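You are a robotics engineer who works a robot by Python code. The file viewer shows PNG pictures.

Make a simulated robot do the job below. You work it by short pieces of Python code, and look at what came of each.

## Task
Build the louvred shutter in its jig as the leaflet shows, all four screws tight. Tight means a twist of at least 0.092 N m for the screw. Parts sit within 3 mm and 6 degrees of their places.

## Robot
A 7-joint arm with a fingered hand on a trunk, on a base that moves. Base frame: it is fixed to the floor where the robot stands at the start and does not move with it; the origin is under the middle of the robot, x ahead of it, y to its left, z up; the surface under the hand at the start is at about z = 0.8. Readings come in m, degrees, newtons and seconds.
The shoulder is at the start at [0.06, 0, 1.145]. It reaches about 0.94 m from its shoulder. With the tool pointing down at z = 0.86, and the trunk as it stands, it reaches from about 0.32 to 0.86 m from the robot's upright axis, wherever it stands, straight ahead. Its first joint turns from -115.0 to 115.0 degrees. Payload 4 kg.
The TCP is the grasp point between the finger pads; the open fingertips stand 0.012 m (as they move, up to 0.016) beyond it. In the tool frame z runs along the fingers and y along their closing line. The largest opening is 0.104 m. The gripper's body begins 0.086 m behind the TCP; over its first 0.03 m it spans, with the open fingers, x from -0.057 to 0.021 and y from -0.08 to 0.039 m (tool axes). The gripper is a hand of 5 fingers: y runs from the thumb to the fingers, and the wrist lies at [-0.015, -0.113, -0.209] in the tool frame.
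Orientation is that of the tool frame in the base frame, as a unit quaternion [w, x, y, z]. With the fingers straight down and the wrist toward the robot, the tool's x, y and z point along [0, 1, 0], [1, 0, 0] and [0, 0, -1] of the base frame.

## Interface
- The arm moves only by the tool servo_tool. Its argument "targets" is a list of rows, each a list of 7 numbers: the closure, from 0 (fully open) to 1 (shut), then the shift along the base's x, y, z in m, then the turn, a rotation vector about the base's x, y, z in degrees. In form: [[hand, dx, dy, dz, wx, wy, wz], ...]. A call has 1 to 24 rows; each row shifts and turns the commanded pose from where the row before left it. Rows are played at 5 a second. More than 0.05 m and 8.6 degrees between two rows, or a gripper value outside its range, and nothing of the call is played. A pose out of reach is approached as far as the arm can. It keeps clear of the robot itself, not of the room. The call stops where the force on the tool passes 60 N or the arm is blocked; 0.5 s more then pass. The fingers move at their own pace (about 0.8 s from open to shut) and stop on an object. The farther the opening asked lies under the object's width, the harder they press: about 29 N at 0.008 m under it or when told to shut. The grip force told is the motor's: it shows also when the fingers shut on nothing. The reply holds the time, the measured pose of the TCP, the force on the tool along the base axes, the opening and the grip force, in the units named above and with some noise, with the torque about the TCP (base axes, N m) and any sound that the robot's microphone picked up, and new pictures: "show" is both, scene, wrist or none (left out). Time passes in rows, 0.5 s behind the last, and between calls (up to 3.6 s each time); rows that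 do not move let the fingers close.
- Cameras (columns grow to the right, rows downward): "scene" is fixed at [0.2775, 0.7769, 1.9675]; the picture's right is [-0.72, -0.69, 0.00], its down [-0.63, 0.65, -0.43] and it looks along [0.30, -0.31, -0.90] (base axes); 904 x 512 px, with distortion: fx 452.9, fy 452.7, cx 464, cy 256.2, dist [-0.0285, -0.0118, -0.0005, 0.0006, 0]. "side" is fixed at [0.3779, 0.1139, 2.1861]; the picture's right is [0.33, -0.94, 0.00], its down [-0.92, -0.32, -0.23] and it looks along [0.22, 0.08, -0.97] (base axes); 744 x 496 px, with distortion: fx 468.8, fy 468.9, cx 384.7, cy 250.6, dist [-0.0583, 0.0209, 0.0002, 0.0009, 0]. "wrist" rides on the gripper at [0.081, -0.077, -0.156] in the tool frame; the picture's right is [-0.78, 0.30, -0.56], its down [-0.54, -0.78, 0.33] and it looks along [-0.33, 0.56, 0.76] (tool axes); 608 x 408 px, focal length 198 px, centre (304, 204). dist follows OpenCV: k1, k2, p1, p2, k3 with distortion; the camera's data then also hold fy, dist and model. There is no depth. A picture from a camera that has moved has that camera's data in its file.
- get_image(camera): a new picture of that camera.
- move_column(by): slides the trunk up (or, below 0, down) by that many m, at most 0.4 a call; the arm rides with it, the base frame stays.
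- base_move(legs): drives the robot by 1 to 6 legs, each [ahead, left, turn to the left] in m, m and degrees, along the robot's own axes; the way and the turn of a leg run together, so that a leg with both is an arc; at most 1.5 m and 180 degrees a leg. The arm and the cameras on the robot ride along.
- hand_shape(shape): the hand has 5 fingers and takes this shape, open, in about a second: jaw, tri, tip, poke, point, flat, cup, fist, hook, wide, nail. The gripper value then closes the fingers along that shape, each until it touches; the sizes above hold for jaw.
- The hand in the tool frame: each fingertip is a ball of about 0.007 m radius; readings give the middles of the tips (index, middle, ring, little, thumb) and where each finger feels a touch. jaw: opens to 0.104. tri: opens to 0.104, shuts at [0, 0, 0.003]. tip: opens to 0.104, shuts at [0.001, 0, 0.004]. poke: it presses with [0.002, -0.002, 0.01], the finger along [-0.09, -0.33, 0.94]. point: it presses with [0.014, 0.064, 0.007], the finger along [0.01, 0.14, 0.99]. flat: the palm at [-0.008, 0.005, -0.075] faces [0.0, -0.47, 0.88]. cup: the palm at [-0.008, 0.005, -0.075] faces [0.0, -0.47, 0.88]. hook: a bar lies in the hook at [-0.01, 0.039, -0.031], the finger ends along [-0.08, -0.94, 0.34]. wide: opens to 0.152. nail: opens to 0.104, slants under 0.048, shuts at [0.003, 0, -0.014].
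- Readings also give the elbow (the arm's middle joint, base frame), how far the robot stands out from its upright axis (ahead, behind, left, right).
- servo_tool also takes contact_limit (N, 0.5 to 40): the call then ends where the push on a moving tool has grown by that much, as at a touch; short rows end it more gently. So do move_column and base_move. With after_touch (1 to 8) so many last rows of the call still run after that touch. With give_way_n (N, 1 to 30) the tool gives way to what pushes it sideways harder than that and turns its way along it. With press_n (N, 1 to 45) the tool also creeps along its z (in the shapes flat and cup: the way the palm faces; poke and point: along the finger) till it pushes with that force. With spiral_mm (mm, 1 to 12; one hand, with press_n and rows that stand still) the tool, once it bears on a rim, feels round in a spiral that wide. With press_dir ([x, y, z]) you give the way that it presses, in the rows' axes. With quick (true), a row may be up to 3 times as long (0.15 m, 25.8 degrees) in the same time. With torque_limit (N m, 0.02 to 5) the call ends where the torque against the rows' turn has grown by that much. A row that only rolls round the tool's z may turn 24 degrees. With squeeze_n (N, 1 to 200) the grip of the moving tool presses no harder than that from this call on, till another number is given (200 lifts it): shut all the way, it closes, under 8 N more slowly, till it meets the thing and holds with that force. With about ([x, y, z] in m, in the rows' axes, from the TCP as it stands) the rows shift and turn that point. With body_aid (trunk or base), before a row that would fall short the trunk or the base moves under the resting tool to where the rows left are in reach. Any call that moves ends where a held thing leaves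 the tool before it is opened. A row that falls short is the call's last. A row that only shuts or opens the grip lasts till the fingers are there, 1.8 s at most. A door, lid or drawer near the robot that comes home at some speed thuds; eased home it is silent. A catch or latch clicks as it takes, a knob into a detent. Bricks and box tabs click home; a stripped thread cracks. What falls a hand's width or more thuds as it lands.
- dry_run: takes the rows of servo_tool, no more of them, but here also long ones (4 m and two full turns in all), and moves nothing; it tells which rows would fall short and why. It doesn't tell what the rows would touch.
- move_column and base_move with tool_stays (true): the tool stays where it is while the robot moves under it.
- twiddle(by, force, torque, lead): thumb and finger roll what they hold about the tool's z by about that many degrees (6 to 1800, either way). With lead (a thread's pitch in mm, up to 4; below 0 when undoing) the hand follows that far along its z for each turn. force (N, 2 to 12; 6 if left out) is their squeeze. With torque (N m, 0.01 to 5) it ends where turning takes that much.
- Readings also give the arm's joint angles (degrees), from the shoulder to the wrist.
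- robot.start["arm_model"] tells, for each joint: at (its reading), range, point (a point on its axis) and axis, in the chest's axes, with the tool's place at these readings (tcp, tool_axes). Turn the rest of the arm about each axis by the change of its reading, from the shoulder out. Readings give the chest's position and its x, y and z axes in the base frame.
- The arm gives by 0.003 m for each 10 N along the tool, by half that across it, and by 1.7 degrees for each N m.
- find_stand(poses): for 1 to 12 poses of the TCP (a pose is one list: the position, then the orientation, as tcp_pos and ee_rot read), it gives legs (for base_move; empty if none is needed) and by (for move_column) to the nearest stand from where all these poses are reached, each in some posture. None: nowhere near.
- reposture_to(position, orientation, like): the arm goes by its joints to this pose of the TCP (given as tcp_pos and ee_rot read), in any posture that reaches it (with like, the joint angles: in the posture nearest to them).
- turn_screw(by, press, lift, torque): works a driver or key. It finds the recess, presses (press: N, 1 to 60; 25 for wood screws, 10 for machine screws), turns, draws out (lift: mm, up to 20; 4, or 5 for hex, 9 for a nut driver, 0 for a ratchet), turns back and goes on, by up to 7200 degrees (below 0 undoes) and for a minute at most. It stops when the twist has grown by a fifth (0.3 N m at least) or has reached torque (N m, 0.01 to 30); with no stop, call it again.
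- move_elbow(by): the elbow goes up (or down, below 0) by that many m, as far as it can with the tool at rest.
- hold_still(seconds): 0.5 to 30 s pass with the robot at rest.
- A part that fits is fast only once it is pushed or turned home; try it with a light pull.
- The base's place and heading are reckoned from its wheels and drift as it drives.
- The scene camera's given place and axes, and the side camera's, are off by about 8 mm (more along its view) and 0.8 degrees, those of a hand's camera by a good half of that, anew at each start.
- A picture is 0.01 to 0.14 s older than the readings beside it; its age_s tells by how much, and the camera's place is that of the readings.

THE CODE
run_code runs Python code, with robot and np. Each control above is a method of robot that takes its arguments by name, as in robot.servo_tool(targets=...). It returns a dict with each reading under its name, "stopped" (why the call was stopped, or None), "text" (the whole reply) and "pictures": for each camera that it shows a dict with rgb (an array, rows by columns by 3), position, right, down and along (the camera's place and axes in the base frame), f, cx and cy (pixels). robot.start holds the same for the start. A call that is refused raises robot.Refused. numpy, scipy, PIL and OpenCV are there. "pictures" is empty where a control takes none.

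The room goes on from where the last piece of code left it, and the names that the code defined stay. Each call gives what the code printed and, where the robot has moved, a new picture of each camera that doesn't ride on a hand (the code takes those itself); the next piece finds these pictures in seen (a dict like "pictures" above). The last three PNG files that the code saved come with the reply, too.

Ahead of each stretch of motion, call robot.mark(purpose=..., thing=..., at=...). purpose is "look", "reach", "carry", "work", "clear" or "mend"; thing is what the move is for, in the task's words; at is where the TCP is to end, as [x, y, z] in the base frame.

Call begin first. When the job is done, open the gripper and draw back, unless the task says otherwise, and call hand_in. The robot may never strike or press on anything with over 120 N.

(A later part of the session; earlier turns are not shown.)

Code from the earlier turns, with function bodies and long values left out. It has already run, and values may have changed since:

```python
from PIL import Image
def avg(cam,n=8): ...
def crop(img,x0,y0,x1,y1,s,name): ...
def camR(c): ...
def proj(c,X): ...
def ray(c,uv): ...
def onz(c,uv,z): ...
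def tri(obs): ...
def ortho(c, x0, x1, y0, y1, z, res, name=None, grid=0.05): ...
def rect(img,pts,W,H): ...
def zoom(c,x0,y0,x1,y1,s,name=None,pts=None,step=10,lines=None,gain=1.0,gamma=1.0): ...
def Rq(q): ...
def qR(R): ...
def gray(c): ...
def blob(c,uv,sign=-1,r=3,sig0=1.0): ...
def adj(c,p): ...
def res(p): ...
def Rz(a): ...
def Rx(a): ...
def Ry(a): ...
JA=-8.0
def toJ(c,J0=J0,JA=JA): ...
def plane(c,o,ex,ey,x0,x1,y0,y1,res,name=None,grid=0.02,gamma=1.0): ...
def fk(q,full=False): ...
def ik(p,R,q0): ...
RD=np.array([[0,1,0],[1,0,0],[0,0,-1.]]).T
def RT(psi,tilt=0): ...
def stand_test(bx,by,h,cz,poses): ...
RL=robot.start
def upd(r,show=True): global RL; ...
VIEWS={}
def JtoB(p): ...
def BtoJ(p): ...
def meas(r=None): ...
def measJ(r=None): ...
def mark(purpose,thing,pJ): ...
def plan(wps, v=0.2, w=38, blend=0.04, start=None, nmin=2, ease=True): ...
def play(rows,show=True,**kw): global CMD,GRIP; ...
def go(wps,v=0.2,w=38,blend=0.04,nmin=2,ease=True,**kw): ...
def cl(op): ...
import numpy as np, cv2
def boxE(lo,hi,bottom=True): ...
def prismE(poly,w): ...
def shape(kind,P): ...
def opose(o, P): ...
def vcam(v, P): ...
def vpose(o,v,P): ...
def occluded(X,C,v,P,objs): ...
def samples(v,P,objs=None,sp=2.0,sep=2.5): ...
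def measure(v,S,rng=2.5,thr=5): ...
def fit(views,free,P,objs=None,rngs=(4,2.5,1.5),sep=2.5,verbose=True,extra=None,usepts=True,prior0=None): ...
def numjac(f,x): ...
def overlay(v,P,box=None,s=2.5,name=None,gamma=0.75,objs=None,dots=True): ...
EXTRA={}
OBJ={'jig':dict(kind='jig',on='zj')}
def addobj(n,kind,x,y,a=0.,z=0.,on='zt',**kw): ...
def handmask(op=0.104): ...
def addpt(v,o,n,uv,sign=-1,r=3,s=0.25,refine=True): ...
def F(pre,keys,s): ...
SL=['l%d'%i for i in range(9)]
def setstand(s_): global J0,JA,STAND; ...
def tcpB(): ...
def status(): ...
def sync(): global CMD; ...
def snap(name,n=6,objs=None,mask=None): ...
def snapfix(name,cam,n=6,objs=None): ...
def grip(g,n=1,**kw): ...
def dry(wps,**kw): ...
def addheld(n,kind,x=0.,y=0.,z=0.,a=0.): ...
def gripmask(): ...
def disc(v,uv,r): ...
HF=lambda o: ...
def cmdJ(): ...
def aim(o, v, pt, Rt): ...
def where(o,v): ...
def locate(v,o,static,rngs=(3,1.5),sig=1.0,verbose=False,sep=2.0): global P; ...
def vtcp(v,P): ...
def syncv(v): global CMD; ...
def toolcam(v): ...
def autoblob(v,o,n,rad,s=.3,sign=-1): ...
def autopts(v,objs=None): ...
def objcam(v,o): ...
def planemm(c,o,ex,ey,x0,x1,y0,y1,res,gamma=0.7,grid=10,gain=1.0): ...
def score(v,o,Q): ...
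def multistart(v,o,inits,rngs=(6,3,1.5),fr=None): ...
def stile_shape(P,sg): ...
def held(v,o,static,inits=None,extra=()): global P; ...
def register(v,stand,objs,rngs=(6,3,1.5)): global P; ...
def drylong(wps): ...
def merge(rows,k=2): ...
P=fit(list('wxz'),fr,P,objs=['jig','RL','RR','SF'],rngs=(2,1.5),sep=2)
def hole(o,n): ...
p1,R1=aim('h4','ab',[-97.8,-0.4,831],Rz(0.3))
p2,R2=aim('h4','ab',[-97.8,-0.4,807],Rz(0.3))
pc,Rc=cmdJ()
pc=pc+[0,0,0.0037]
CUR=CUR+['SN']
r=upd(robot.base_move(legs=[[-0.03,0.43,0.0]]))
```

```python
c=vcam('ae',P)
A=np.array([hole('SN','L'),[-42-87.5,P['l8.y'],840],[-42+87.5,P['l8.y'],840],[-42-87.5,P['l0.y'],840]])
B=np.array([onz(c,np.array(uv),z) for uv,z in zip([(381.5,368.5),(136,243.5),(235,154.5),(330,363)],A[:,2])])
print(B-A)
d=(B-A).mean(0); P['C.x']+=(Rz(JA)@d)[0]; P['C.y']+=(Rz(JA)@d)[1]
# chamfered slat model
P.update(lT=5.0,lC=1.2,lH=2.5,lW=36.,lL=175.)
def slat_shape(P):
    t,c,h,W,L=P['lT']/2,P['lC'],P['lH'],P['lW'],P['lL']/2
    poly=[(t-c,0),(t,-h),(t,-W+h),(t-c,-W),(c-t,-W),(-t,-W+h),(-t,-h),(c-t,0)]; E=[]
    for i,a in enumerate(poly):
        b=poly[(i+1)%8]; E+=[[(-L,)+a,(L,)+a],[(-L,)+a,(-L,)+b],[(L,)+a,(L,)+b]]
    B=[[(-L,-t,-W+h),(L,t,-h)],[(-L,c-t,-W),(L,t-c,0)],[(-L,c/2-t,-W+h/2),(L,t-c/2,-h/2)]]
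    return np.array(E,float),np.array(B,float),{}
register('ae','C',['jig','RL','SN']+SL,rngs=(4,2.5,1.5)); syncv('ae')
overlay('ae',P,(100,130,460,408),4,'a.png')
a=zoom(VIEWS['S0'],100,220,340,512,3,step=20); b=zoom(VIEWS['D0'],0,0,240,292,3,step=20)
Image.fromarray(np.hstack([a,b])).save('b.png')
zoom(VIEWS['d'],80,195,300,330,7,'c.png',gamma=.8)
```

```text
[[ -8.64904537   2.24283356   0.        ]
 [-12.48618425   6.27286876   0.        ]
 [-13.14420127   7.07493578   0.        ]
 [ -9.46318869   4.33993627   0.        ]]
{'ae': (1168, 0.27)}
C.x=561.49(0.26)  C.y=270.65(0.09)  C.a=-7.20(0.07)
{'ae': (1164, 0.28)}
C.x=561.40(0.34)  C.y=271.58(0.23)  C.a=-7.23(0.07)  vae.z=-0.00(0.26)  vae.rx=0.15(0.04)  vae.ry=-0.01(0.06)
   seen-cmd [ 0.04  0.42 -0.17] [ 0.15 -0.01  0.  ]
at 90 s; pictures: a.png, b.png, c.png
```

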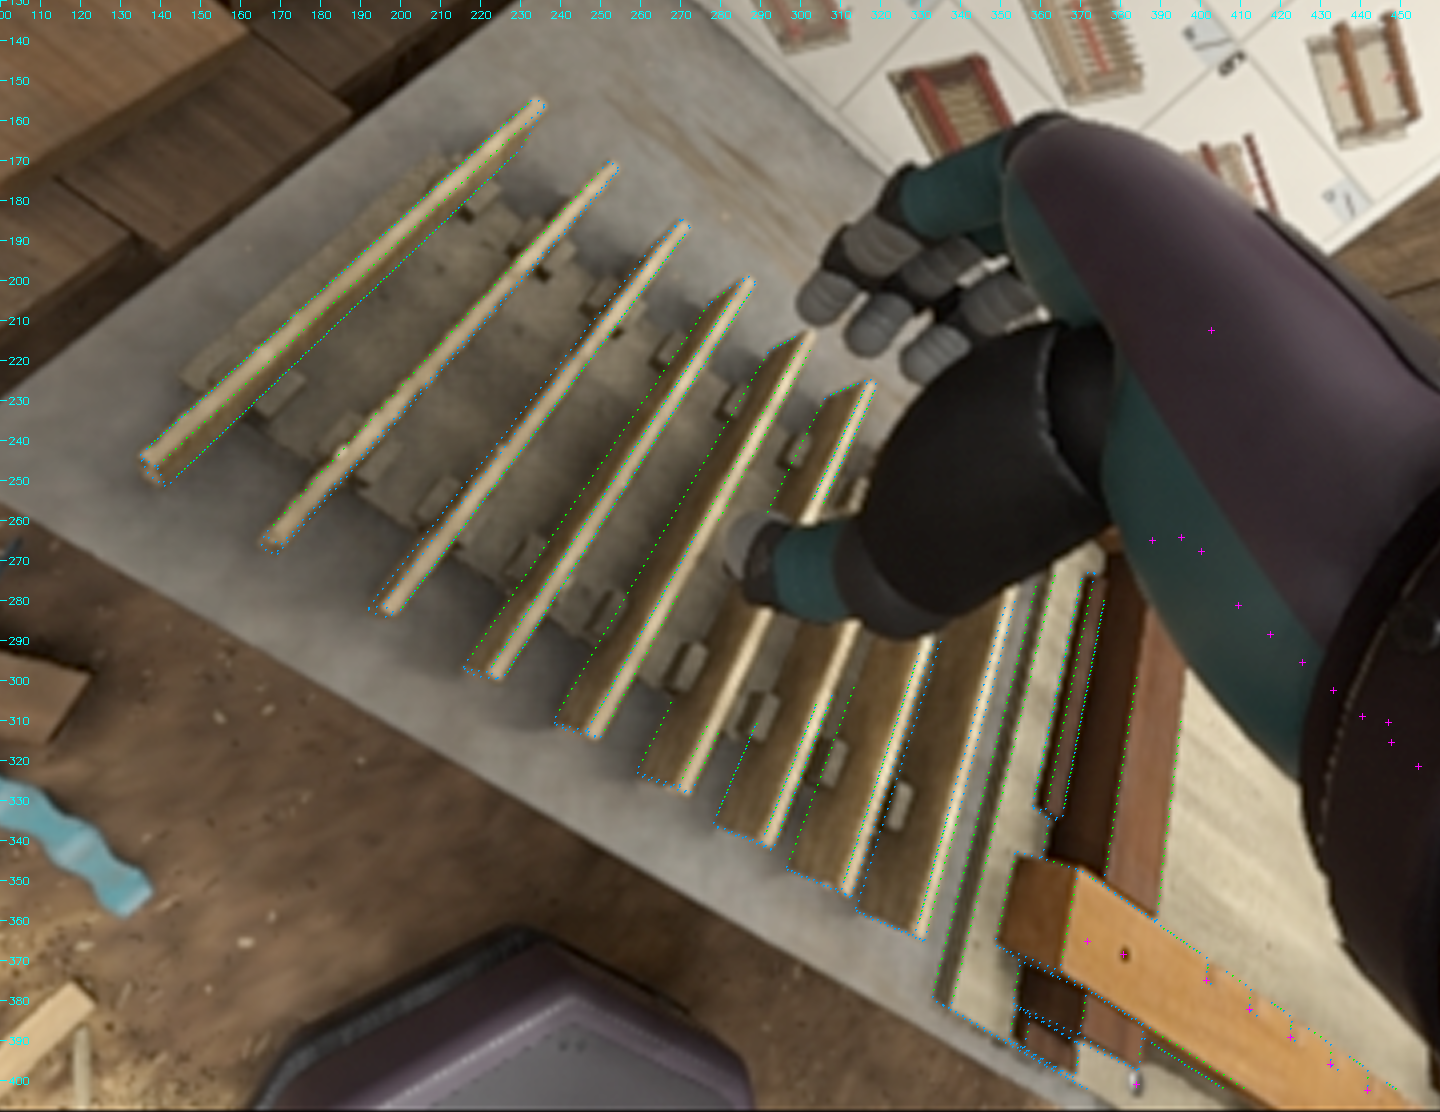

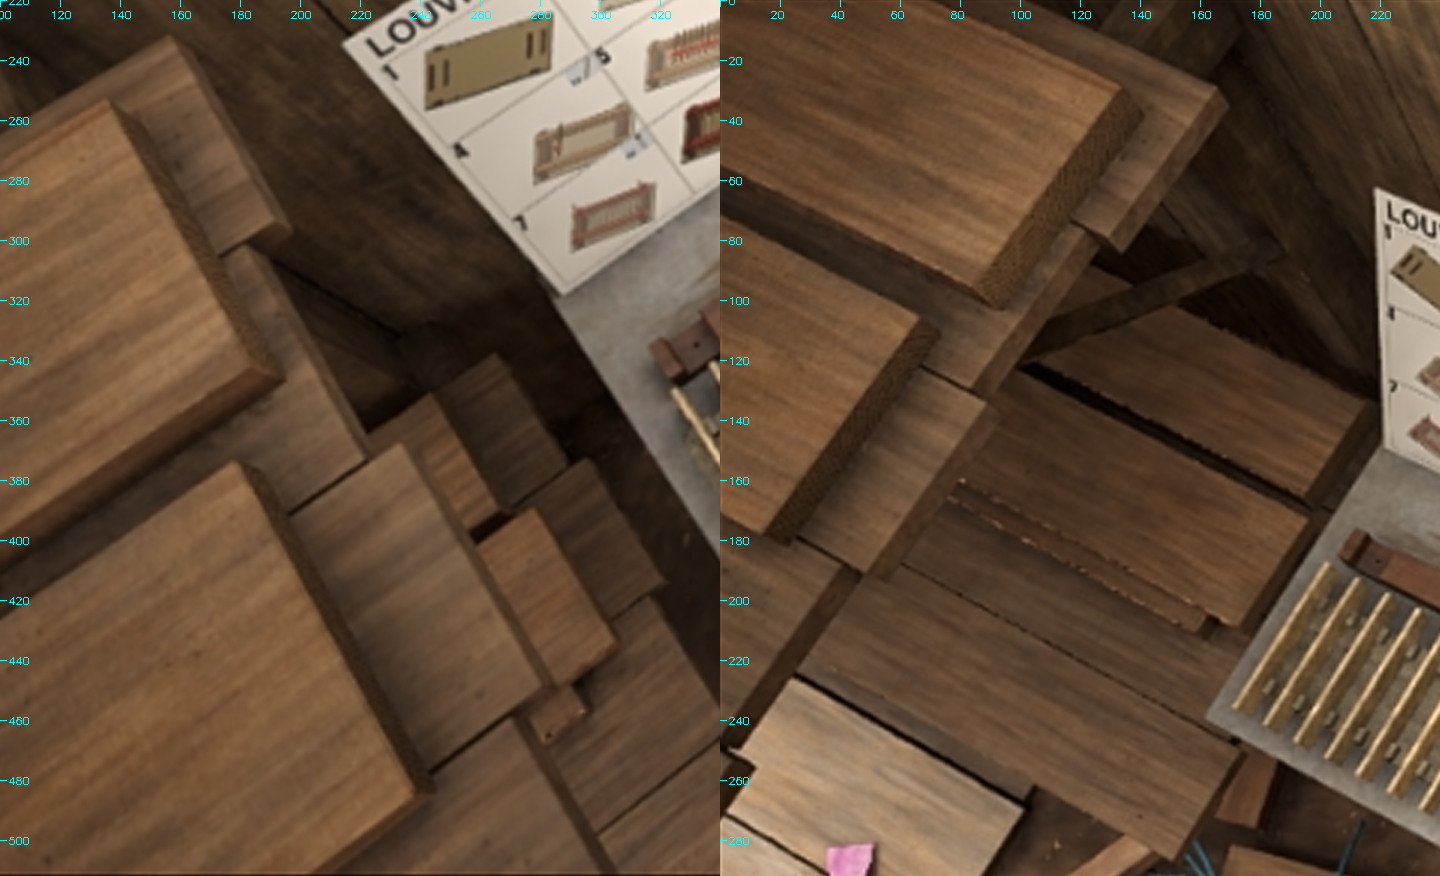

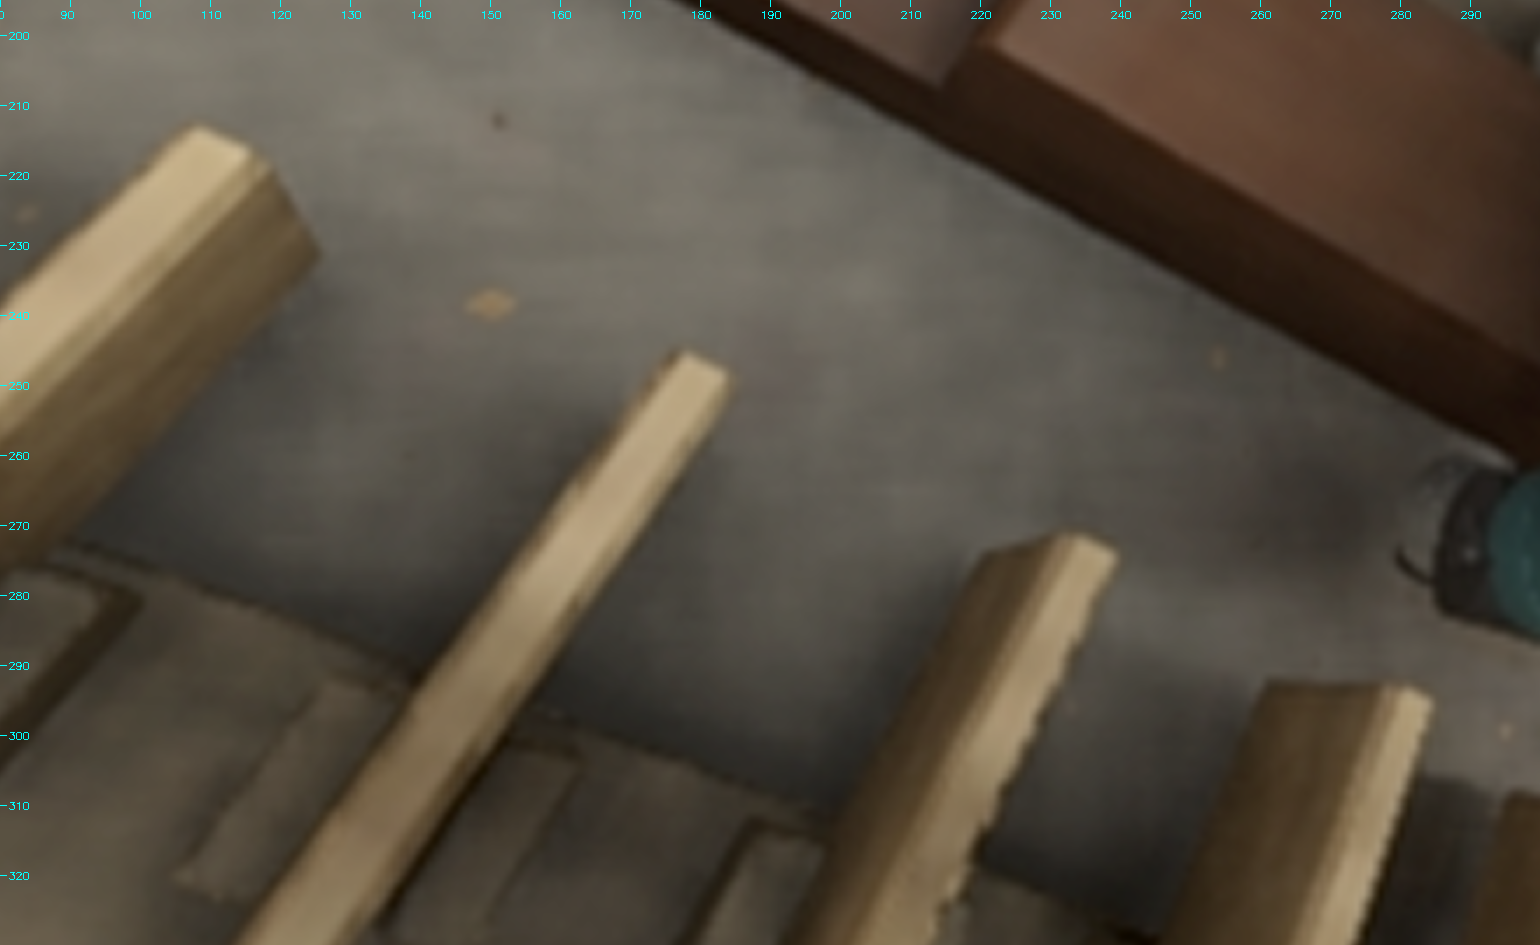

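```python
EXTRA['slatC']=slat_shape
for o in SL: OBJ[o]['kind']='slatC'
for i in range(9): P.update({'l%d.x'%i:-42.3,'l%d.y'%i:277.+37.1*i,'l%d.z'%i:41.2})
fr={'lL':2,'lW':2,'lT':1,'lC':.7,'lH':1.5}
for o in SL: fr.update({o+'.x':1,o+'.y':1.5,o+'.z':1,o+'.rx':1.5,o+'.a':.2})
P=fit(['a','b','c','d','f','g','h','ae'],fr,P,objs=SL,rngs=(1.5,1.0),sep=1.6)
overlay('d',P,(80,195,300,330),7,'a.png'); overlay('h',P,(215,10,380,170),8,'b.png')
TH=41.8
def RS(t=TH): return RT(90,t)
tests={'s8':[([-0.042,0.573,0.88],RT(90)),([-0.042,0.573,0.835],RT(90)),([-0.042,0.573,0.9],RT(90)),([0,0.09,0.88],RS()),([0,0.12,0.84],RS()),([0,0.09,0.88],RS()),([-0.042,0.3,0.9],RT(90)),([-0.042,0.277,0.835],RT(90)),([-0.042,0.277,0.9],RT(90)),([0,-0.17,0.88],RS()),([0,-0.14,0.84],RS())]}
for k,w in tests.items():
    r=drylong(w); print(k,r['text'][:400].split('fingertips')[0])
```

```text
{'a': (284, 0.19), 'b': (424, 0.25), 'c': (1017, 0.23), 'd': (1047, 0.17), 'f': (375, 0.31), 'g': (449, 0.21), 'h': (512, 0.35), 'ae': (198, 0.64)}
lL=175.05(0.11)  lW=35.39(0.68)  lT=5.94(0.16)  lC=0.88(0.08)  lH=1.98(0.13)  l0.x=-42.91(0.12)  l0.y=277.49(0.08)  l0.z=41.52(0.10)  l0.rx=-0.30(0.66)  l0.a=0.04(0.11)  l1.x=-42.84(0.13)  l1.y=314.46(0.09)  l1.z=41.58(0.11)  l1.rx=0.44(0.98)  l1.a=0.10(0.12)  l2.x=-42.88(0.14)  l2.y=351.49(0.10)  l2.z=41.65(0.14)  l2.rx=0.52(1.21)  l2.a=0.10(0.12)  l3.x=-43.00(0.18)  l3.y=388.92(0.14)  l3.z=42.35(0.21)  l3.rx=-0.24(1.18)  l3.a=-0.05(0.11)  l4.x=-42.92(0.15)  l4.y=425.95(0.11)  l4.z=42.64(0.20)  l4.rx=-0.03(0.38)  l4.a=-0.16(0.11)  l5.x=-42.93(0.15)  l5.y=462.65(0.09)  l5.z=42.05(0.31)  l5.rx=0.09(0.48)  l5.a=0.07(0.13)  l6.x=-42.87(0.14)  l6.y=499.57(0.08)  l6.z=41.78(0.47)  l6.rx=-0.19(0.32)  l6.a=0.06(0.12)  l7.x=-42.78(0.11)  l7.y=537.04(0.12)  l7.z=41.11(0.38)  l7.rx=0.04(0.44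)  l7.a=-0.16(0.10)  l8.x=-42.56(0.26)  l8.y=574.51(0.17)  l8.z=40.68(0.47)  l8.rx=0.15(0.55)  l8.a=-0.11(0.08)
s8 every row is in reach
at 90 s; pictures: scene, side, a.png, b.png
```

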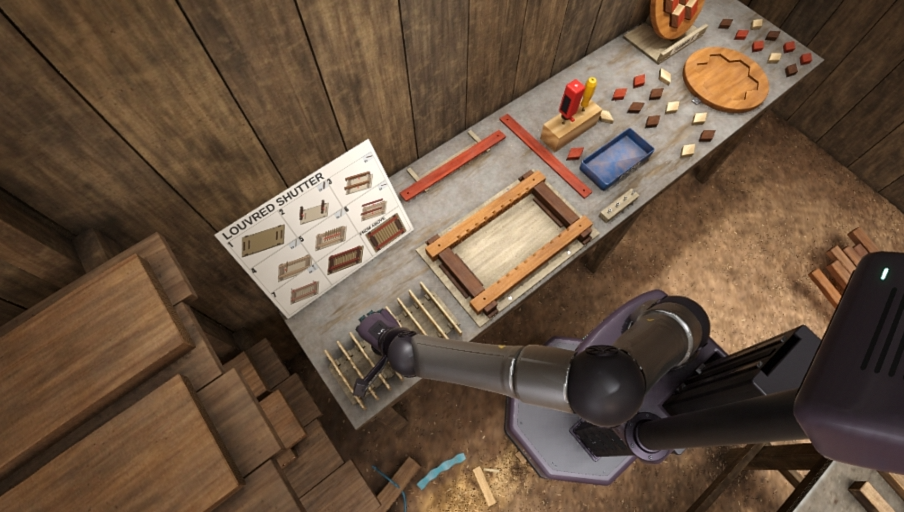

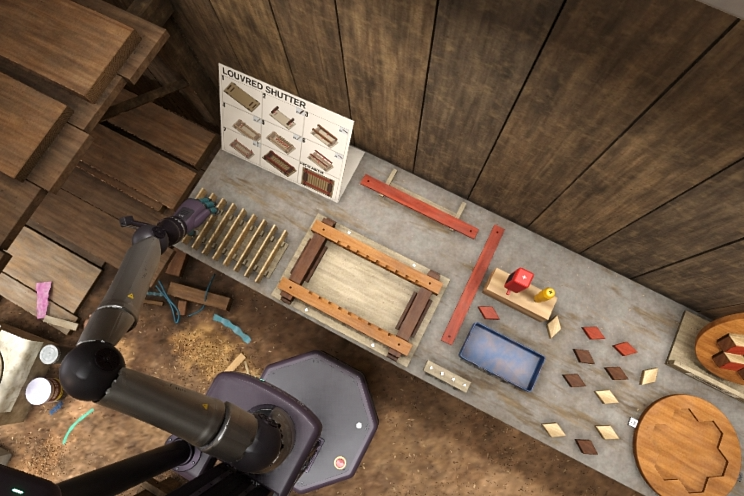

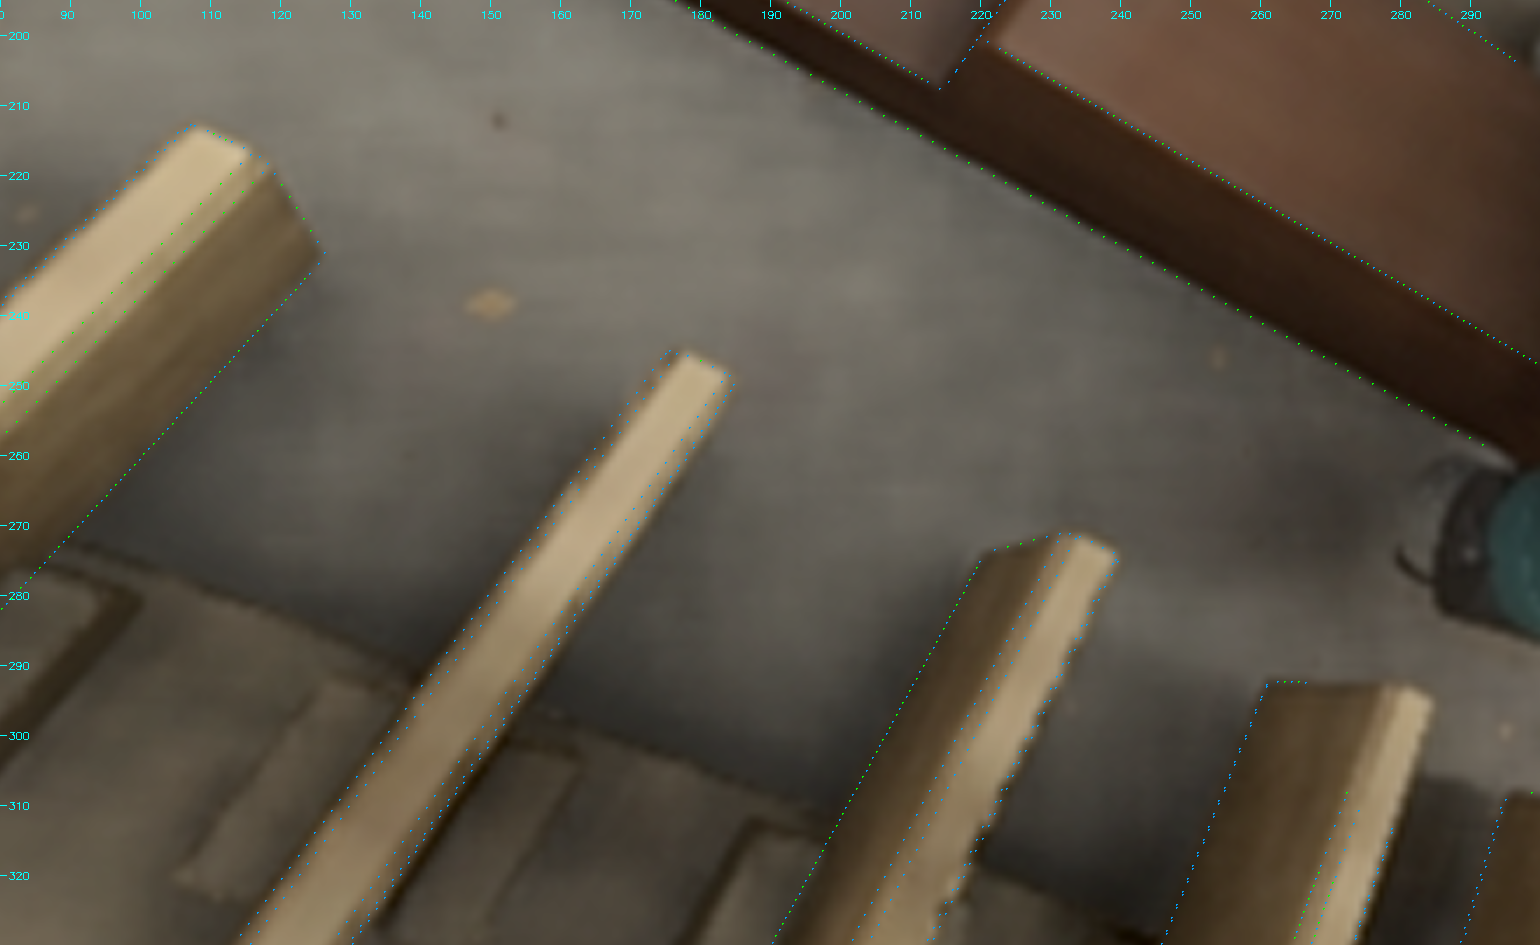

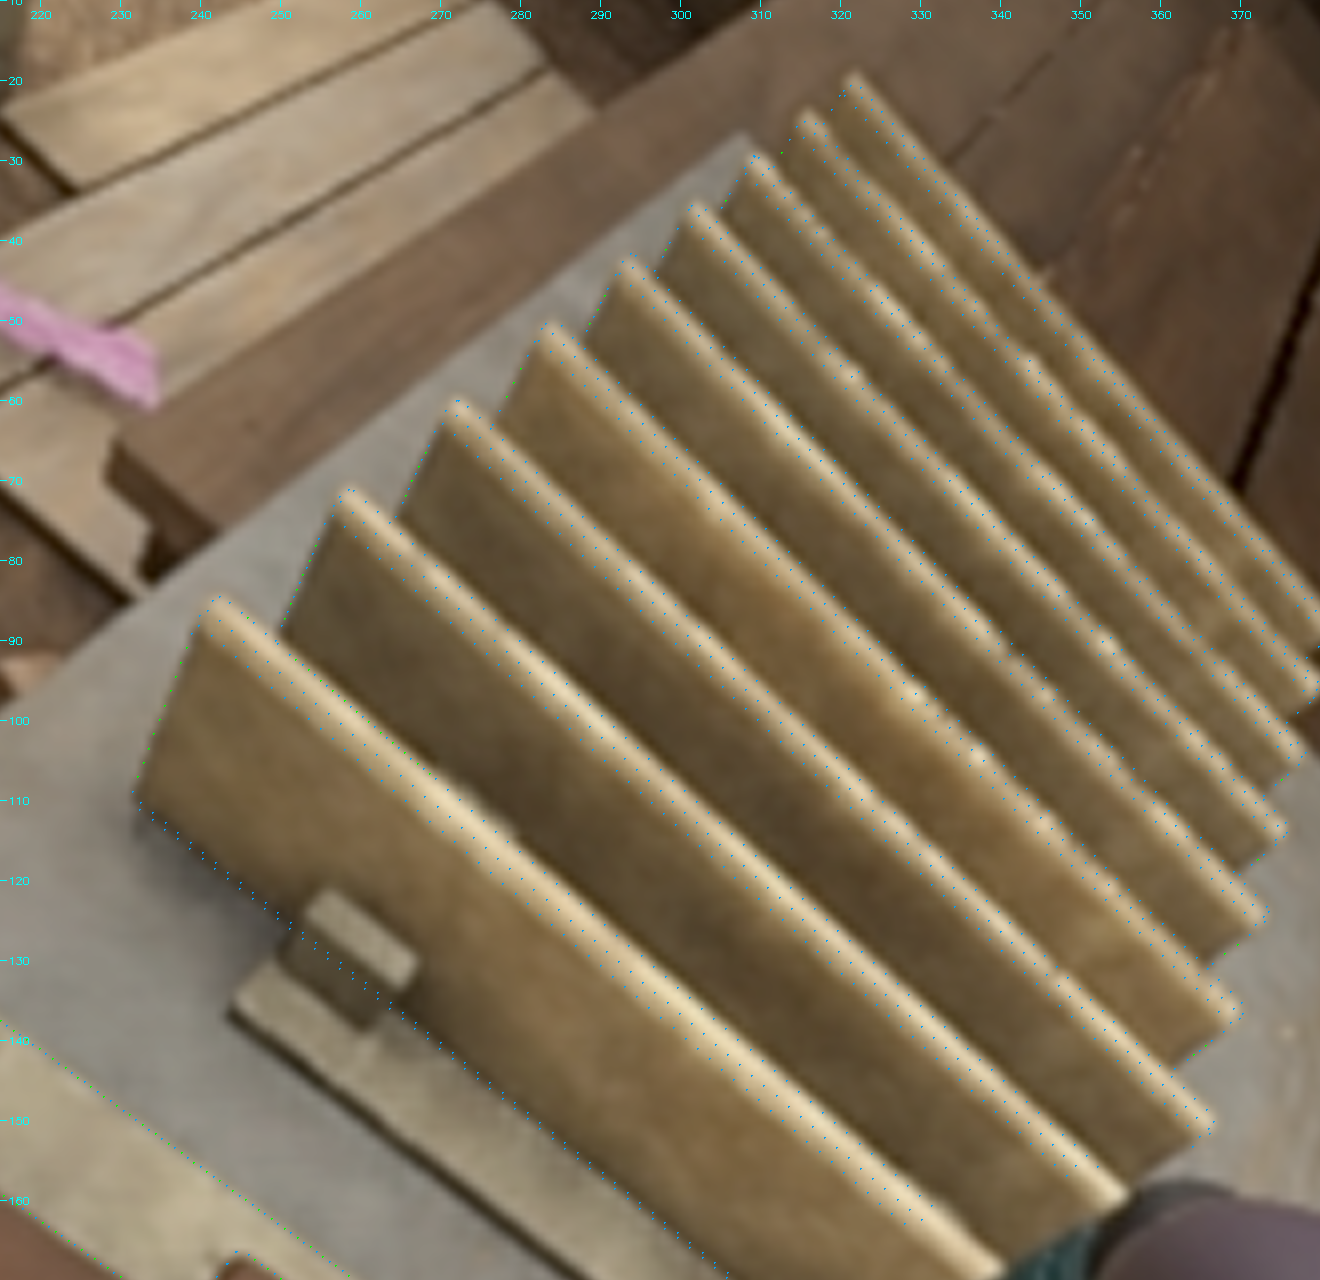

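```python
for i in range(9): P.update({'l%d.x'%i:-42.9,'l%d.y'%i:277.5+37.07*i,'l%d.z'%i:41.6,'l%d.rx'%i:0.,'l%d.a'%i:0.})
mark('reach','first slat',[-0.0429,0.574,0.836])
r=upd(robot.hand_shape(shape='tri')); print(r['fingertips']); GRIP=0.0
go([([-0.0429,0.574,0.90],RT(90),cl(0.02)),([-0.0429,0.574,0.862],RT(90),None)],v=0.15,blend=0.015)
print(RL['fingertips'])
snap('af',mask=gripmask()); locate('af',None,SL,rngs=(3,1.5),sig=1.5,sep=1.6)
overlay('af',P,(100,100,460,408),4,'a.png')
```

```text
t 90.5 stop None p [0.561, 0.7336, 0.9595] F [0.3, 0.0, 0.3] T [-0.02, 0.01, 0.03] op 0.0974 gf 0.1 q [-84.1, 49.3, -38.5, 89.0, -3.5, 25.3, 57.6]
[[0.0084, 0.056, 0.0041], [-0.0087, 0.058, 0.0036], [-0.0244, -0.0071, -0.0533], [-0.0372, -0.0087, -0.0565], [0.0005, -0.0579, 0.0021]]
t 94.2 stop None p [0.5923, 0.8458, 0.8631] F [-0.9, -0.4, 0.2] T [0.02, -0.02, -0.03] op 0.0209 gf 0.0 q [-29.3, 75.3, 42.9, 57.3, -23.0, 29.7, -38.6]
   {"joints allow a turn about the tool's z of": [120.0, -40.0]}
   J [-42.2 572.5 862.6] rot(z,y,x) [89.88 -0.11 -0.23] true-cmd [ 0.7 -1.5  0.6] [-0.23 -0.11 -0.12]
[[0.0081, 0.0172, 0.0039], [-0.0086, 0.017, 0.004], [-0.0244, -0.0075, -0.0549], [-0.0359, -0.0081, -0.0619], [-0.0003, -0.0182, 0.003]]
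   view off [-1.36  0.6  -4.13 -0.01  0.04 -0.03]
at 94 s; pictures: scene, side, a.png
```

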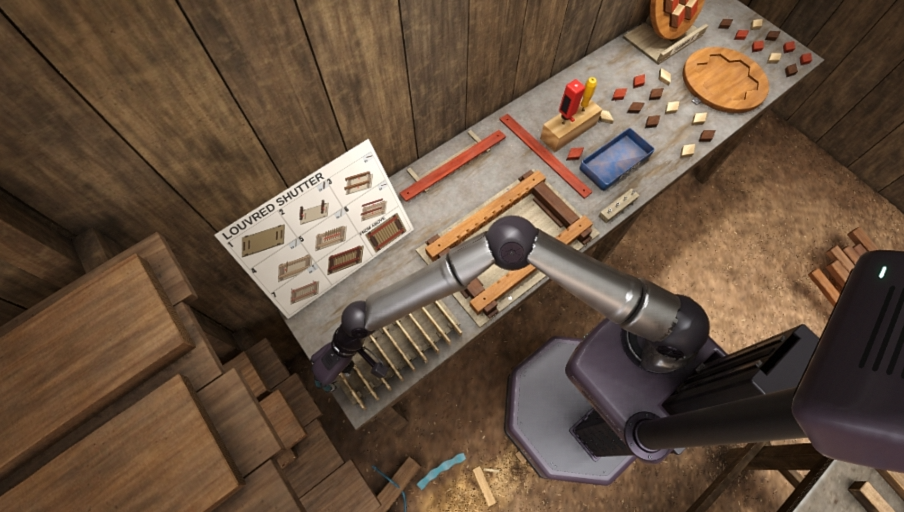

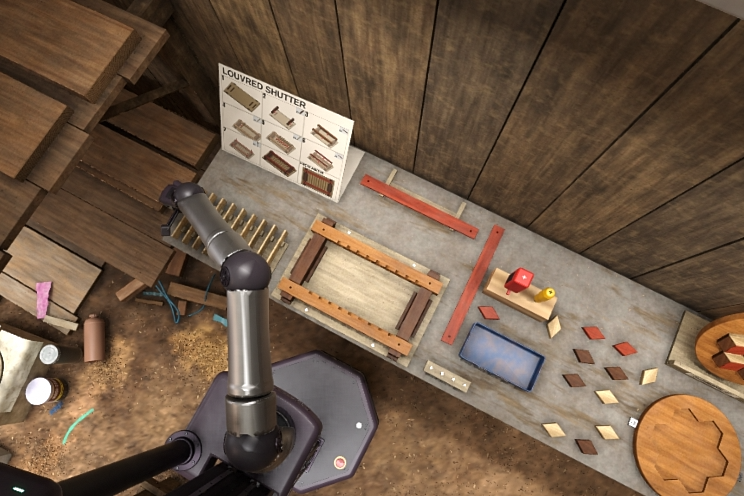

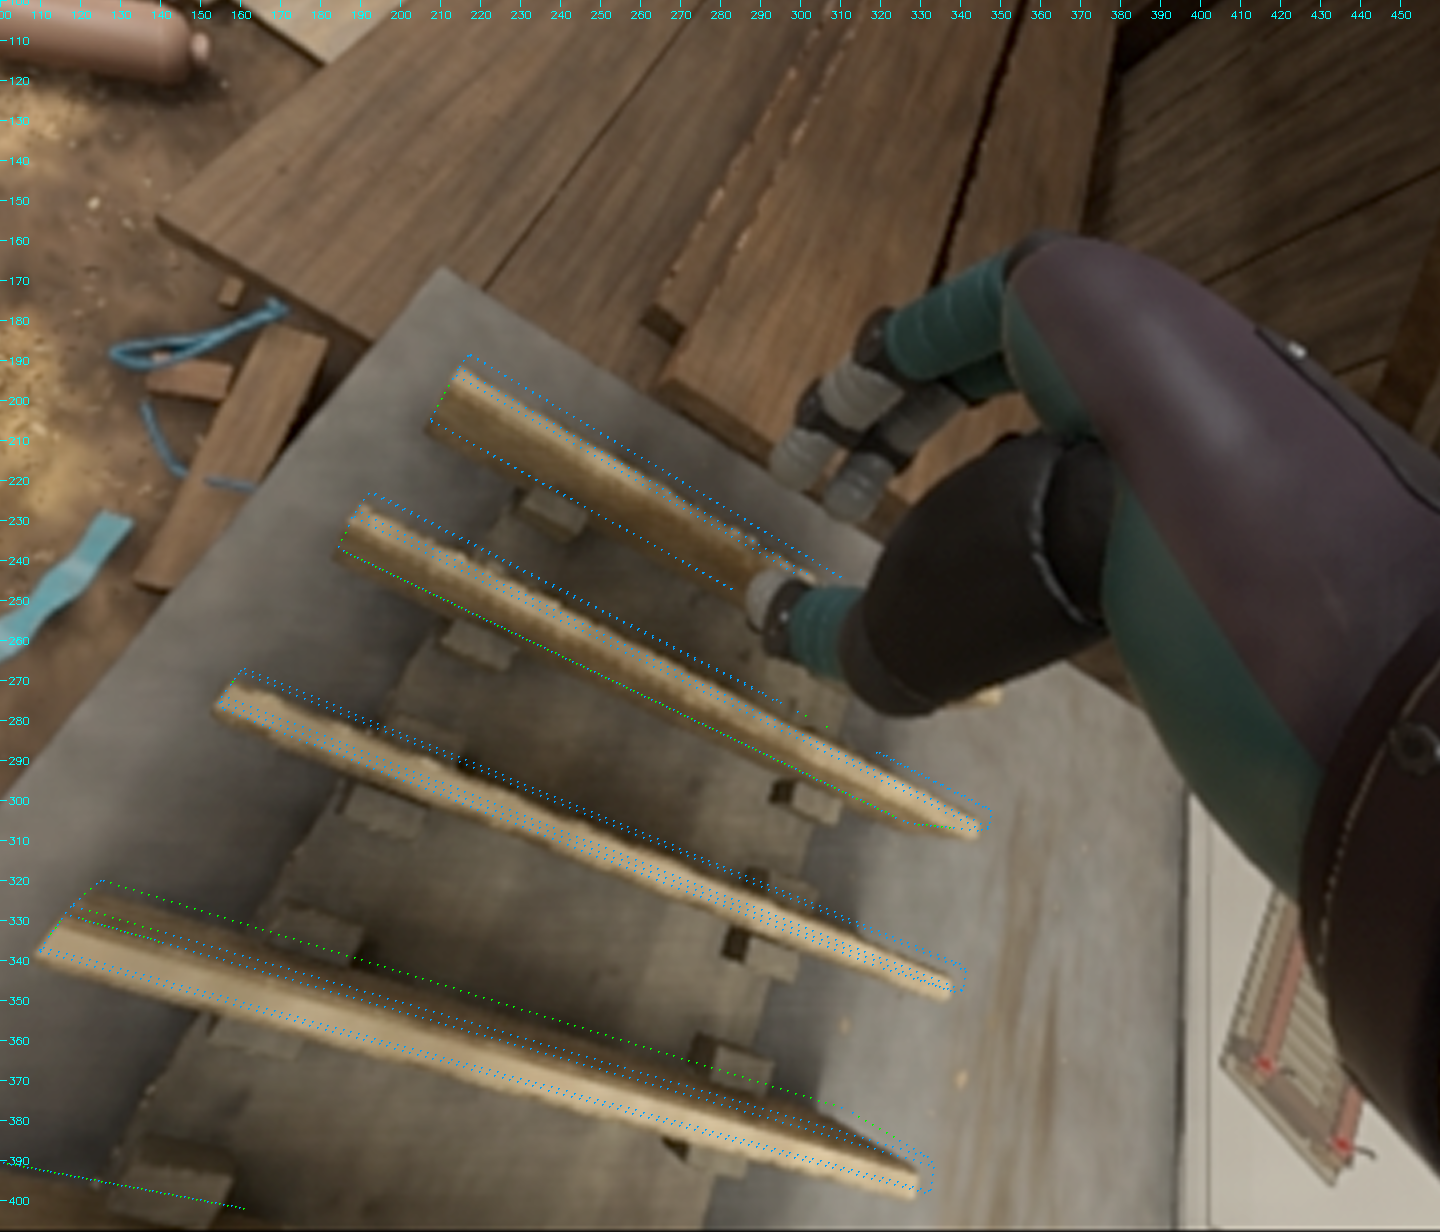

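```python
from scipy.spatial import cKDTree
def slat_keep(P,p,R,C):
    t,c,h,W,L=P['lT']/2,P['lC'],P['lH'],P['lW'],P['lL']/2
    poly=np.array([(t-c,0),(t,-h),(t,-W+h),(t-c,-W),(c-t,-W),(-t,-W+h),(-t,-h),(c-t,0)]); q=R.T@(C-p)
    fr=[]
    for i in range(8):
        a,b=poly[i],poly[(i+1)%8]; d=b-a; n=np.array([-d[1],d[0]]); fr.append(n@(q[1:]-a)>0)
    keep=[]
    for i in range(8):
        if fr[i]!=fr[i-1]: keep.append(3*i)
        if fr[i]!=(q[0]<-L): keep.append(3*i+1)
        if fr[i]!=(q[0]>L): keep.append(3*i+2)
    return keep
def samples(v,P,objs=None,sp=2.0,sep=2.5):
    c=vcam(v,P); H,W=c['rgb'].shape[:2]; allo=VIEWS[v]['objs']; S=[]
    for o in allo:
        E,B,_=shape(OBJ[o]['kind'],P); p,R=vpose(o,v,P); Ew=E@R.T+p
        idx=slat_keep(P,p,R,c['position']) if OBJ[o]['kind']=='slatC' else range(len(Ew))
        for i in idx:
            a,b=Ew[i]
            t=np.linspace(0,1,41); X=a+t[:,None]*(b-a); ok=((X-c['position'])@c['along'])>25
            if ok.sum()<2: continue
            uv=proj(c,X[ok])
            if uv[:,0].max()<0 or uv[:,0].min()>W or uv[:,1].max()<0 or uv[:,1].min()>H: continue
            l=np.r_[0,np.cumsum(np.minimum(np.linalg.norm(np.diff(uv,axis=0),axis=1),60))]
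            if l[-1]<1: continue
            n=int(l[-1])+1; ll=(np.arange(n)+.5)/n*l[-1]; tt=np.interp(ll,l,t[ok])
            X=a+tt[:,None]*(b-a); uv=proj(c,X); tg=proj(c,X+(b-a)*1e-4)-uv; tg/=np.linalg.norm(tg,axis=1)[:,None]
            use=(np.arange(n)%int(sp)==0)&(ll>1.5)&(ll<l[-1]-1.5)
            S.append(np.c_[np.full(n,allo.index(o)),np.full(n,i),tt,uv,-tg[:,1],tg[:,0],X,use])
    if not S: return np.zeros((0,11)),np.zeros((0,11))
    S=np.vstack(S)
    S=S[(S[:,3]>5)&(S[:,3]<W-6)&(S[:,4]>5)&(S[:,4]<H-6)]
    m=VIEWS[v].get('mask')
    if m is not None: S=S[m[S[:,4].round().astype(int),S[:,3].round().astype(int)]==0]
    S=S[~occluded(S[:,7:10],c['position'],v,P,allo)]
    keep=S[:,10]>0
    if len(S):
        pr=cKDTree(S[:,3:5]).query_pairs(sep,output_type='ndarray')
        if len(pr):
            df=(S[pr[:,0],0]!=S[pr[:,1],0])|(S[pr[:,0],1]!=S[pr[:,1],1])
            keep[pr[df].ravel()]=False
    if objs is not None: keep&=np.isin(S[:,0],[allo.index(o) for o in objs if o in allo])
    return S[keep],S
def trimask():
    m=np.zeros((408,608),np.uint8)
    cv2.fillPoly(m,[np.int32([(289,216),(297,197),(318,175),(360,154),(385,158),(485,226),(530,220),(608,240),(608,408),(460,408),(420,350),(418,328),(385,285),(373,262),(330,282),(314,280),(285,260),(283,244),(292,238),(310,242),(314,235),(292,228)])],1)
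    return m
VIEWS['af']['mask']=trimask()
def vscore(v,objs,Q):
    S,_=samples(v,Q,objs,sep=2.0); off,g,ok=measure(v,S,1.5); return float(np.sum(ok*np.exp(-off**2/.5)*np.minimum(g/25,1)))
def vlocate(v,objs,sig=1.0,ys=(-2,0,2),xs=(0,)):
    global P
    fr={**F('v'+v,'x y z',sig),**F('v'+v,'rx ry rz',.08*sig)}; pri={k:0 for k in fr}; best=None
    for y in ys:
      for x in xs:
        Q=dict(P); Q.update(pri); Q['v'+v+'.y']=y; Q['v'+v+'.x']=x
        Q=fit([v],fr,Q,objs=objs,rngs=(2,1.5),sep=2.0,prior0=pri,verbose=False); sc=vscore(v,objs,Q)
        if best is None or sc>best[0]: best=(sc,Q)
    P=best[1]; print('   view off',np.round([P['v'+v+'.'+k] for k in 'x y z rx ry rz'.split()],2),round(best[0]))
vlocate('af',SL,ys=(-2,0,2,4))
overlay('af',P,(100,150,400,408),5,'a.png')
```

```text
view off [-1.19  2.64  0.01  0.04  0.04  0.07] 301
at 94 s; pictures: a.png
```

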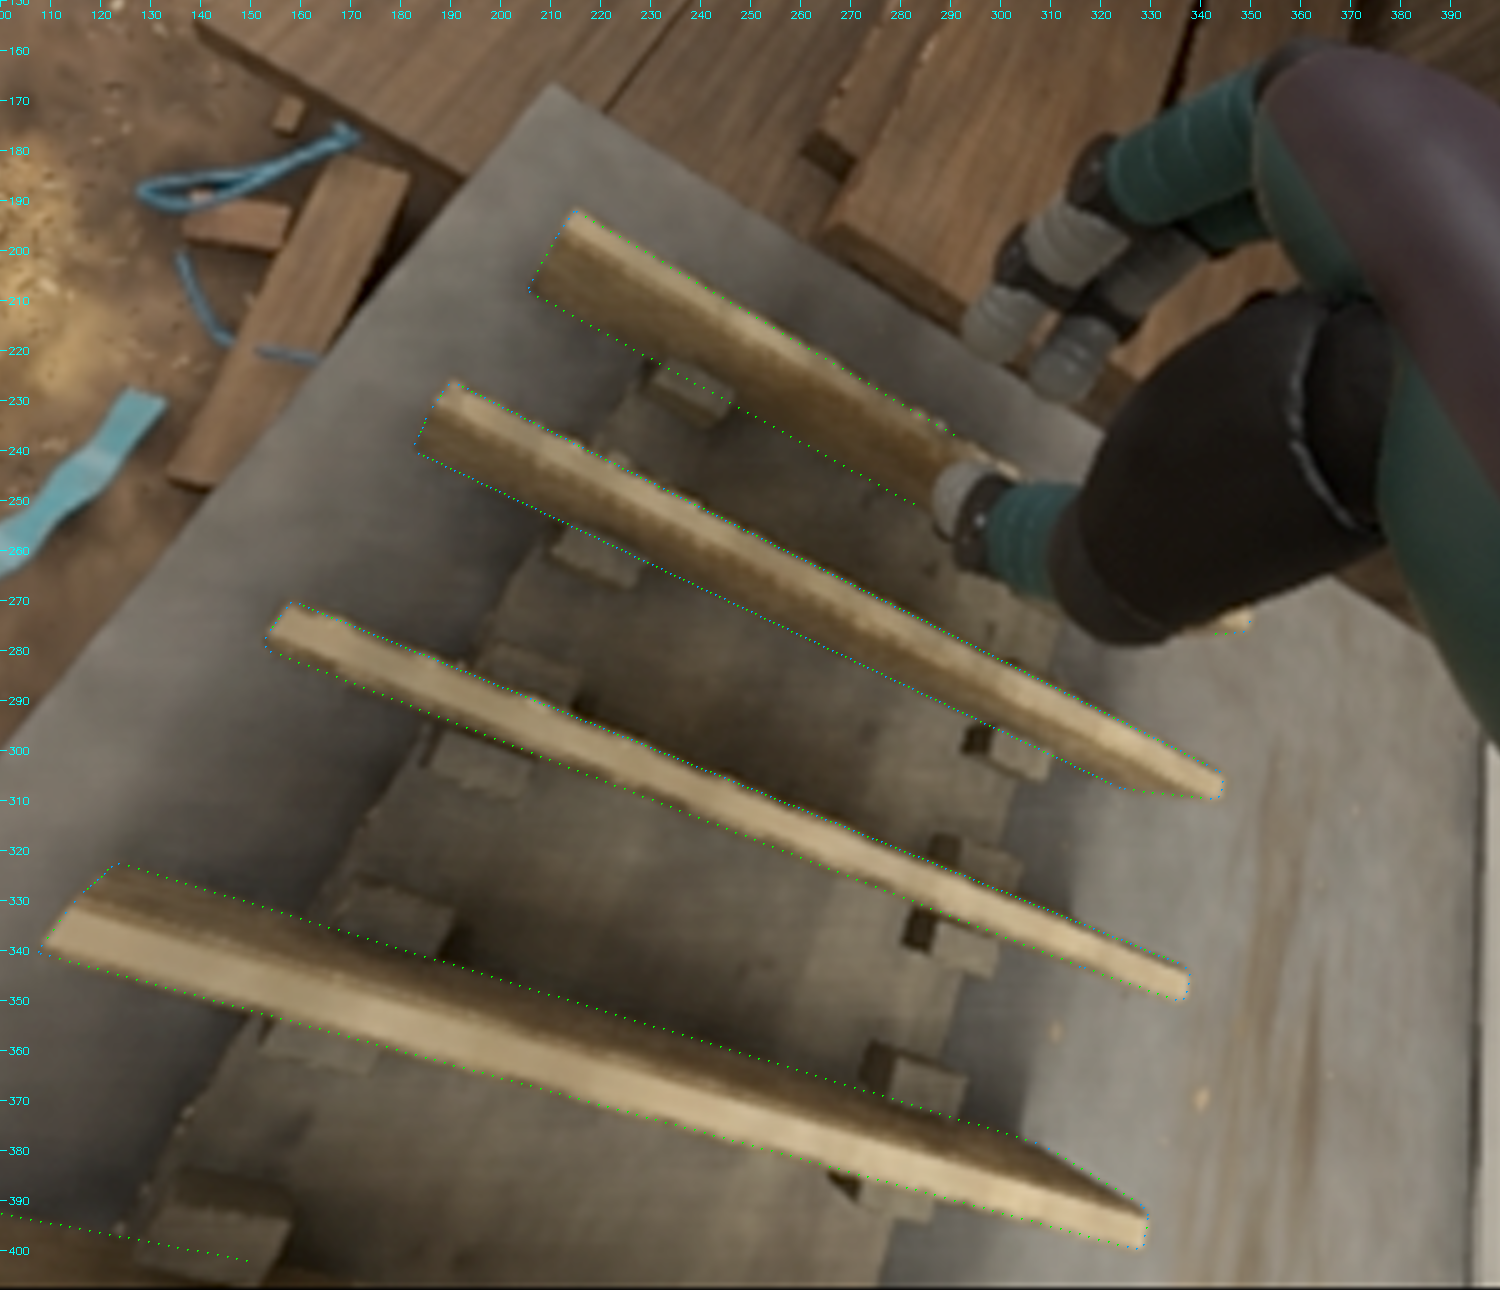

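```python
fr={**F('','qA qY qW qL',1.5),'qP':.2,'qD':.5}
P=fit(list('ilonpqrstuv')+['w','z','aa','ab','ac','ad'],fr,P,objs=['s1','h3','SF'],rngs=(1.5,1.2),sep=1.8)
def slot(k,s):
    # pose of a slat whose lower edge is s mm before the slot mouths (mm, R)
    th=P['qA']; pf,Rf=opose('SF',P); pn,Rn=opose('SN',P); y=P['qY']+(4-k)*P['qP']
    a=pf+Rf@[-P['sW']/2+P['qD'],y,P['sH']/2]; b=pn+Rn@[P['sW']/2-P['qD'],y,P['sH']/2]
    R=Rz(np.degrees(np.arctan2(a[1]-b[1],a[0]-b[0])))@Rx(th)
    return (a+b)/2+R[:,2]*(P['sH']/2/np.cos(np.radians(th))+s+P['lW']),R
def tcpfor(o,pt,Rt):
    p,R=opose(o,P); Rh=Rt@R.T; return (np.array(pt)-Rh@p)/1000,Rh@RD
syncv('af')
go([([-0.0429,0.5746,0.836],RT(90),None)],v=0.06)
r=grip(1.0); print(r['fingertips'])
addheld('g0','slatC',-0.5,0,5,-90.); CUR=[o for o in CUR if o!='l8']
pc,Rc=cmdJ(); pt,Rt=tcpfor('g0',*slot(0,16)); print(pt)
if r['grasp_force']>15:
    mark('carry','first slat',tcpfor('g0',*slot(0,-25))[0])
    u=slot(0,0)[1][:,2]
    go([([pc[0],pc[1],0.905],Rc,1.0),(pt+u*0.018+[0,0,0.012],Rt,1.0),(pt,Rt,1.0)],v=0.22,blend=0.025)
    snap('ag',objs=CUR+['g0'],mask=trimask()); locate('ag',None,['jig','RL','RR','SF','SN'],rngs=(4,2,1.5),sig=2)
    overlay('ag',P,(0,0,460,408),3.3,'a.png'); overlay('ag',P,(190,140,390,330),7,'b.png',dots=False)
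```

```text
{'i': (287, 0.18), 'l': (287, 0.12), 'o': (593, 0.43), 'n': (87, 0.19), 'p': (583, 0.54), ('p', 'h3', 'L'): array([-2.65, -2.47]), 'q': (243, 0.86), ('q', 'h3', 'L'): array([5.72, 0.16]), 'r': (178, 1.03), ('r', 'h3', 'L'): array([15.39, -2.4 ]), 's': (579, 0.54), ('s', 'h3', 'L'): array([1.57, 2.1 ]), 't': (579, 0.36), ('t', 'h3', 'L'): array([1.91, 1.93]), 'u': (548, 0.88), ('u', 'h3', 'L'): array([ 0.82, -0.88]), 'v': (469, 0.14), 'w': (154, 0.22), 'z': (258, 0.26), 'aa': (268, 0.3), 'ab': (280, 0.24), 'ac': (313, 0.22), 'ad': (192, 0.43)}
qA=41.53(0.40)  qY=2.03(0.10)  qW=8.44(0.14)  qL=9.40(0.09)  qP=32.02(0.03)  qD=8.17(0.06)
   seen-cmd [-0.71  1.38  0.66] [-0.19 -0.07 -0.05]
t 96.3 stop None p [0.5941, 0.8453, 0.8377] F [-0.8, -0.6, 0.5] T [-0.01, -0.01, 0.02] op 0.0209 gf 0.1 q [-29.5, 78.2, 42.6, 56.2, -23.3, 28.2, -39.8]
   {"joints allow a turn about the tool's z of": [120.0, -40.0]}
   J [-41.4 571.8 836. ] rot(z,y,x) [89.84 -0.   -0.22] true-cmd [ 1.5 -2.8  0. ] [-0.22 -0.   -0.16]
t 97.7 stop None p [0.5943, 0.8454, 0.8376] F [0.8, 0.5, 0.0] T [0.03, -0.04, -0.06] op 0.0017 gf 28.9 q [-29.5, 78.2, 42.6, 56.2, -23.3, 28.2, -39.8]
   {'mean force': [-0.03, 0.07, 0.22], 'touch': [[0.0116, 0.0014, 0.0031], [-0.008, 0.001, 0.0029], None, None, [0.0006, -0.0051, 0.0019]], "joints allow a turn about the tool's z of": [120.0, -40.0]}
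   J [-41.2 572.  836. ] rot(z,y,x) [89.82 -0.03 -0.19] true-cmd [ 1.7 -2.6 -0. ] [-0.19 -0.03 -0.18]
[[0.0121, 0.005, 0.003], [-0.0076, 0.0054, 0.0024], [-0.0251, -0.0068, -0.058], [-0.0363, -0.008, -0.0646], [0.0012, -0.0094, 0.0024]]
[-0.00000487  0.08428244  0.88074425]
t 102.3 stop None p [0.574, 0.3541, 0.8816] F [0.0, -0.3, -0.5] T [0.0, 0.01, -0.01] op 0.0013 gf 29.0 q [63.5, 106.5, 76.2, 87.1, -21.5, 60.9, -100.1]
   {'touch': [[0.0059, 0.0018, 0.0036], [-0.0093, 0.0011, 0.003], None, None, [-0.0019, -0.0048, 0.0023]], "joints allow a turn about the tool's z of": [130.0, -110.0]}
   J [  1.   82.1 881.5] rot(z,y,x) [90.26  0.14 41.61] true-cmd [ 1.  -2.2  0.7] [ 0.08 -0.06  0.32]
   view off [-0.1   0.16 -1.67  0.12 -0.07  0.1 ]
at 102 s; pictures: scene, side, a.png, b.png
```

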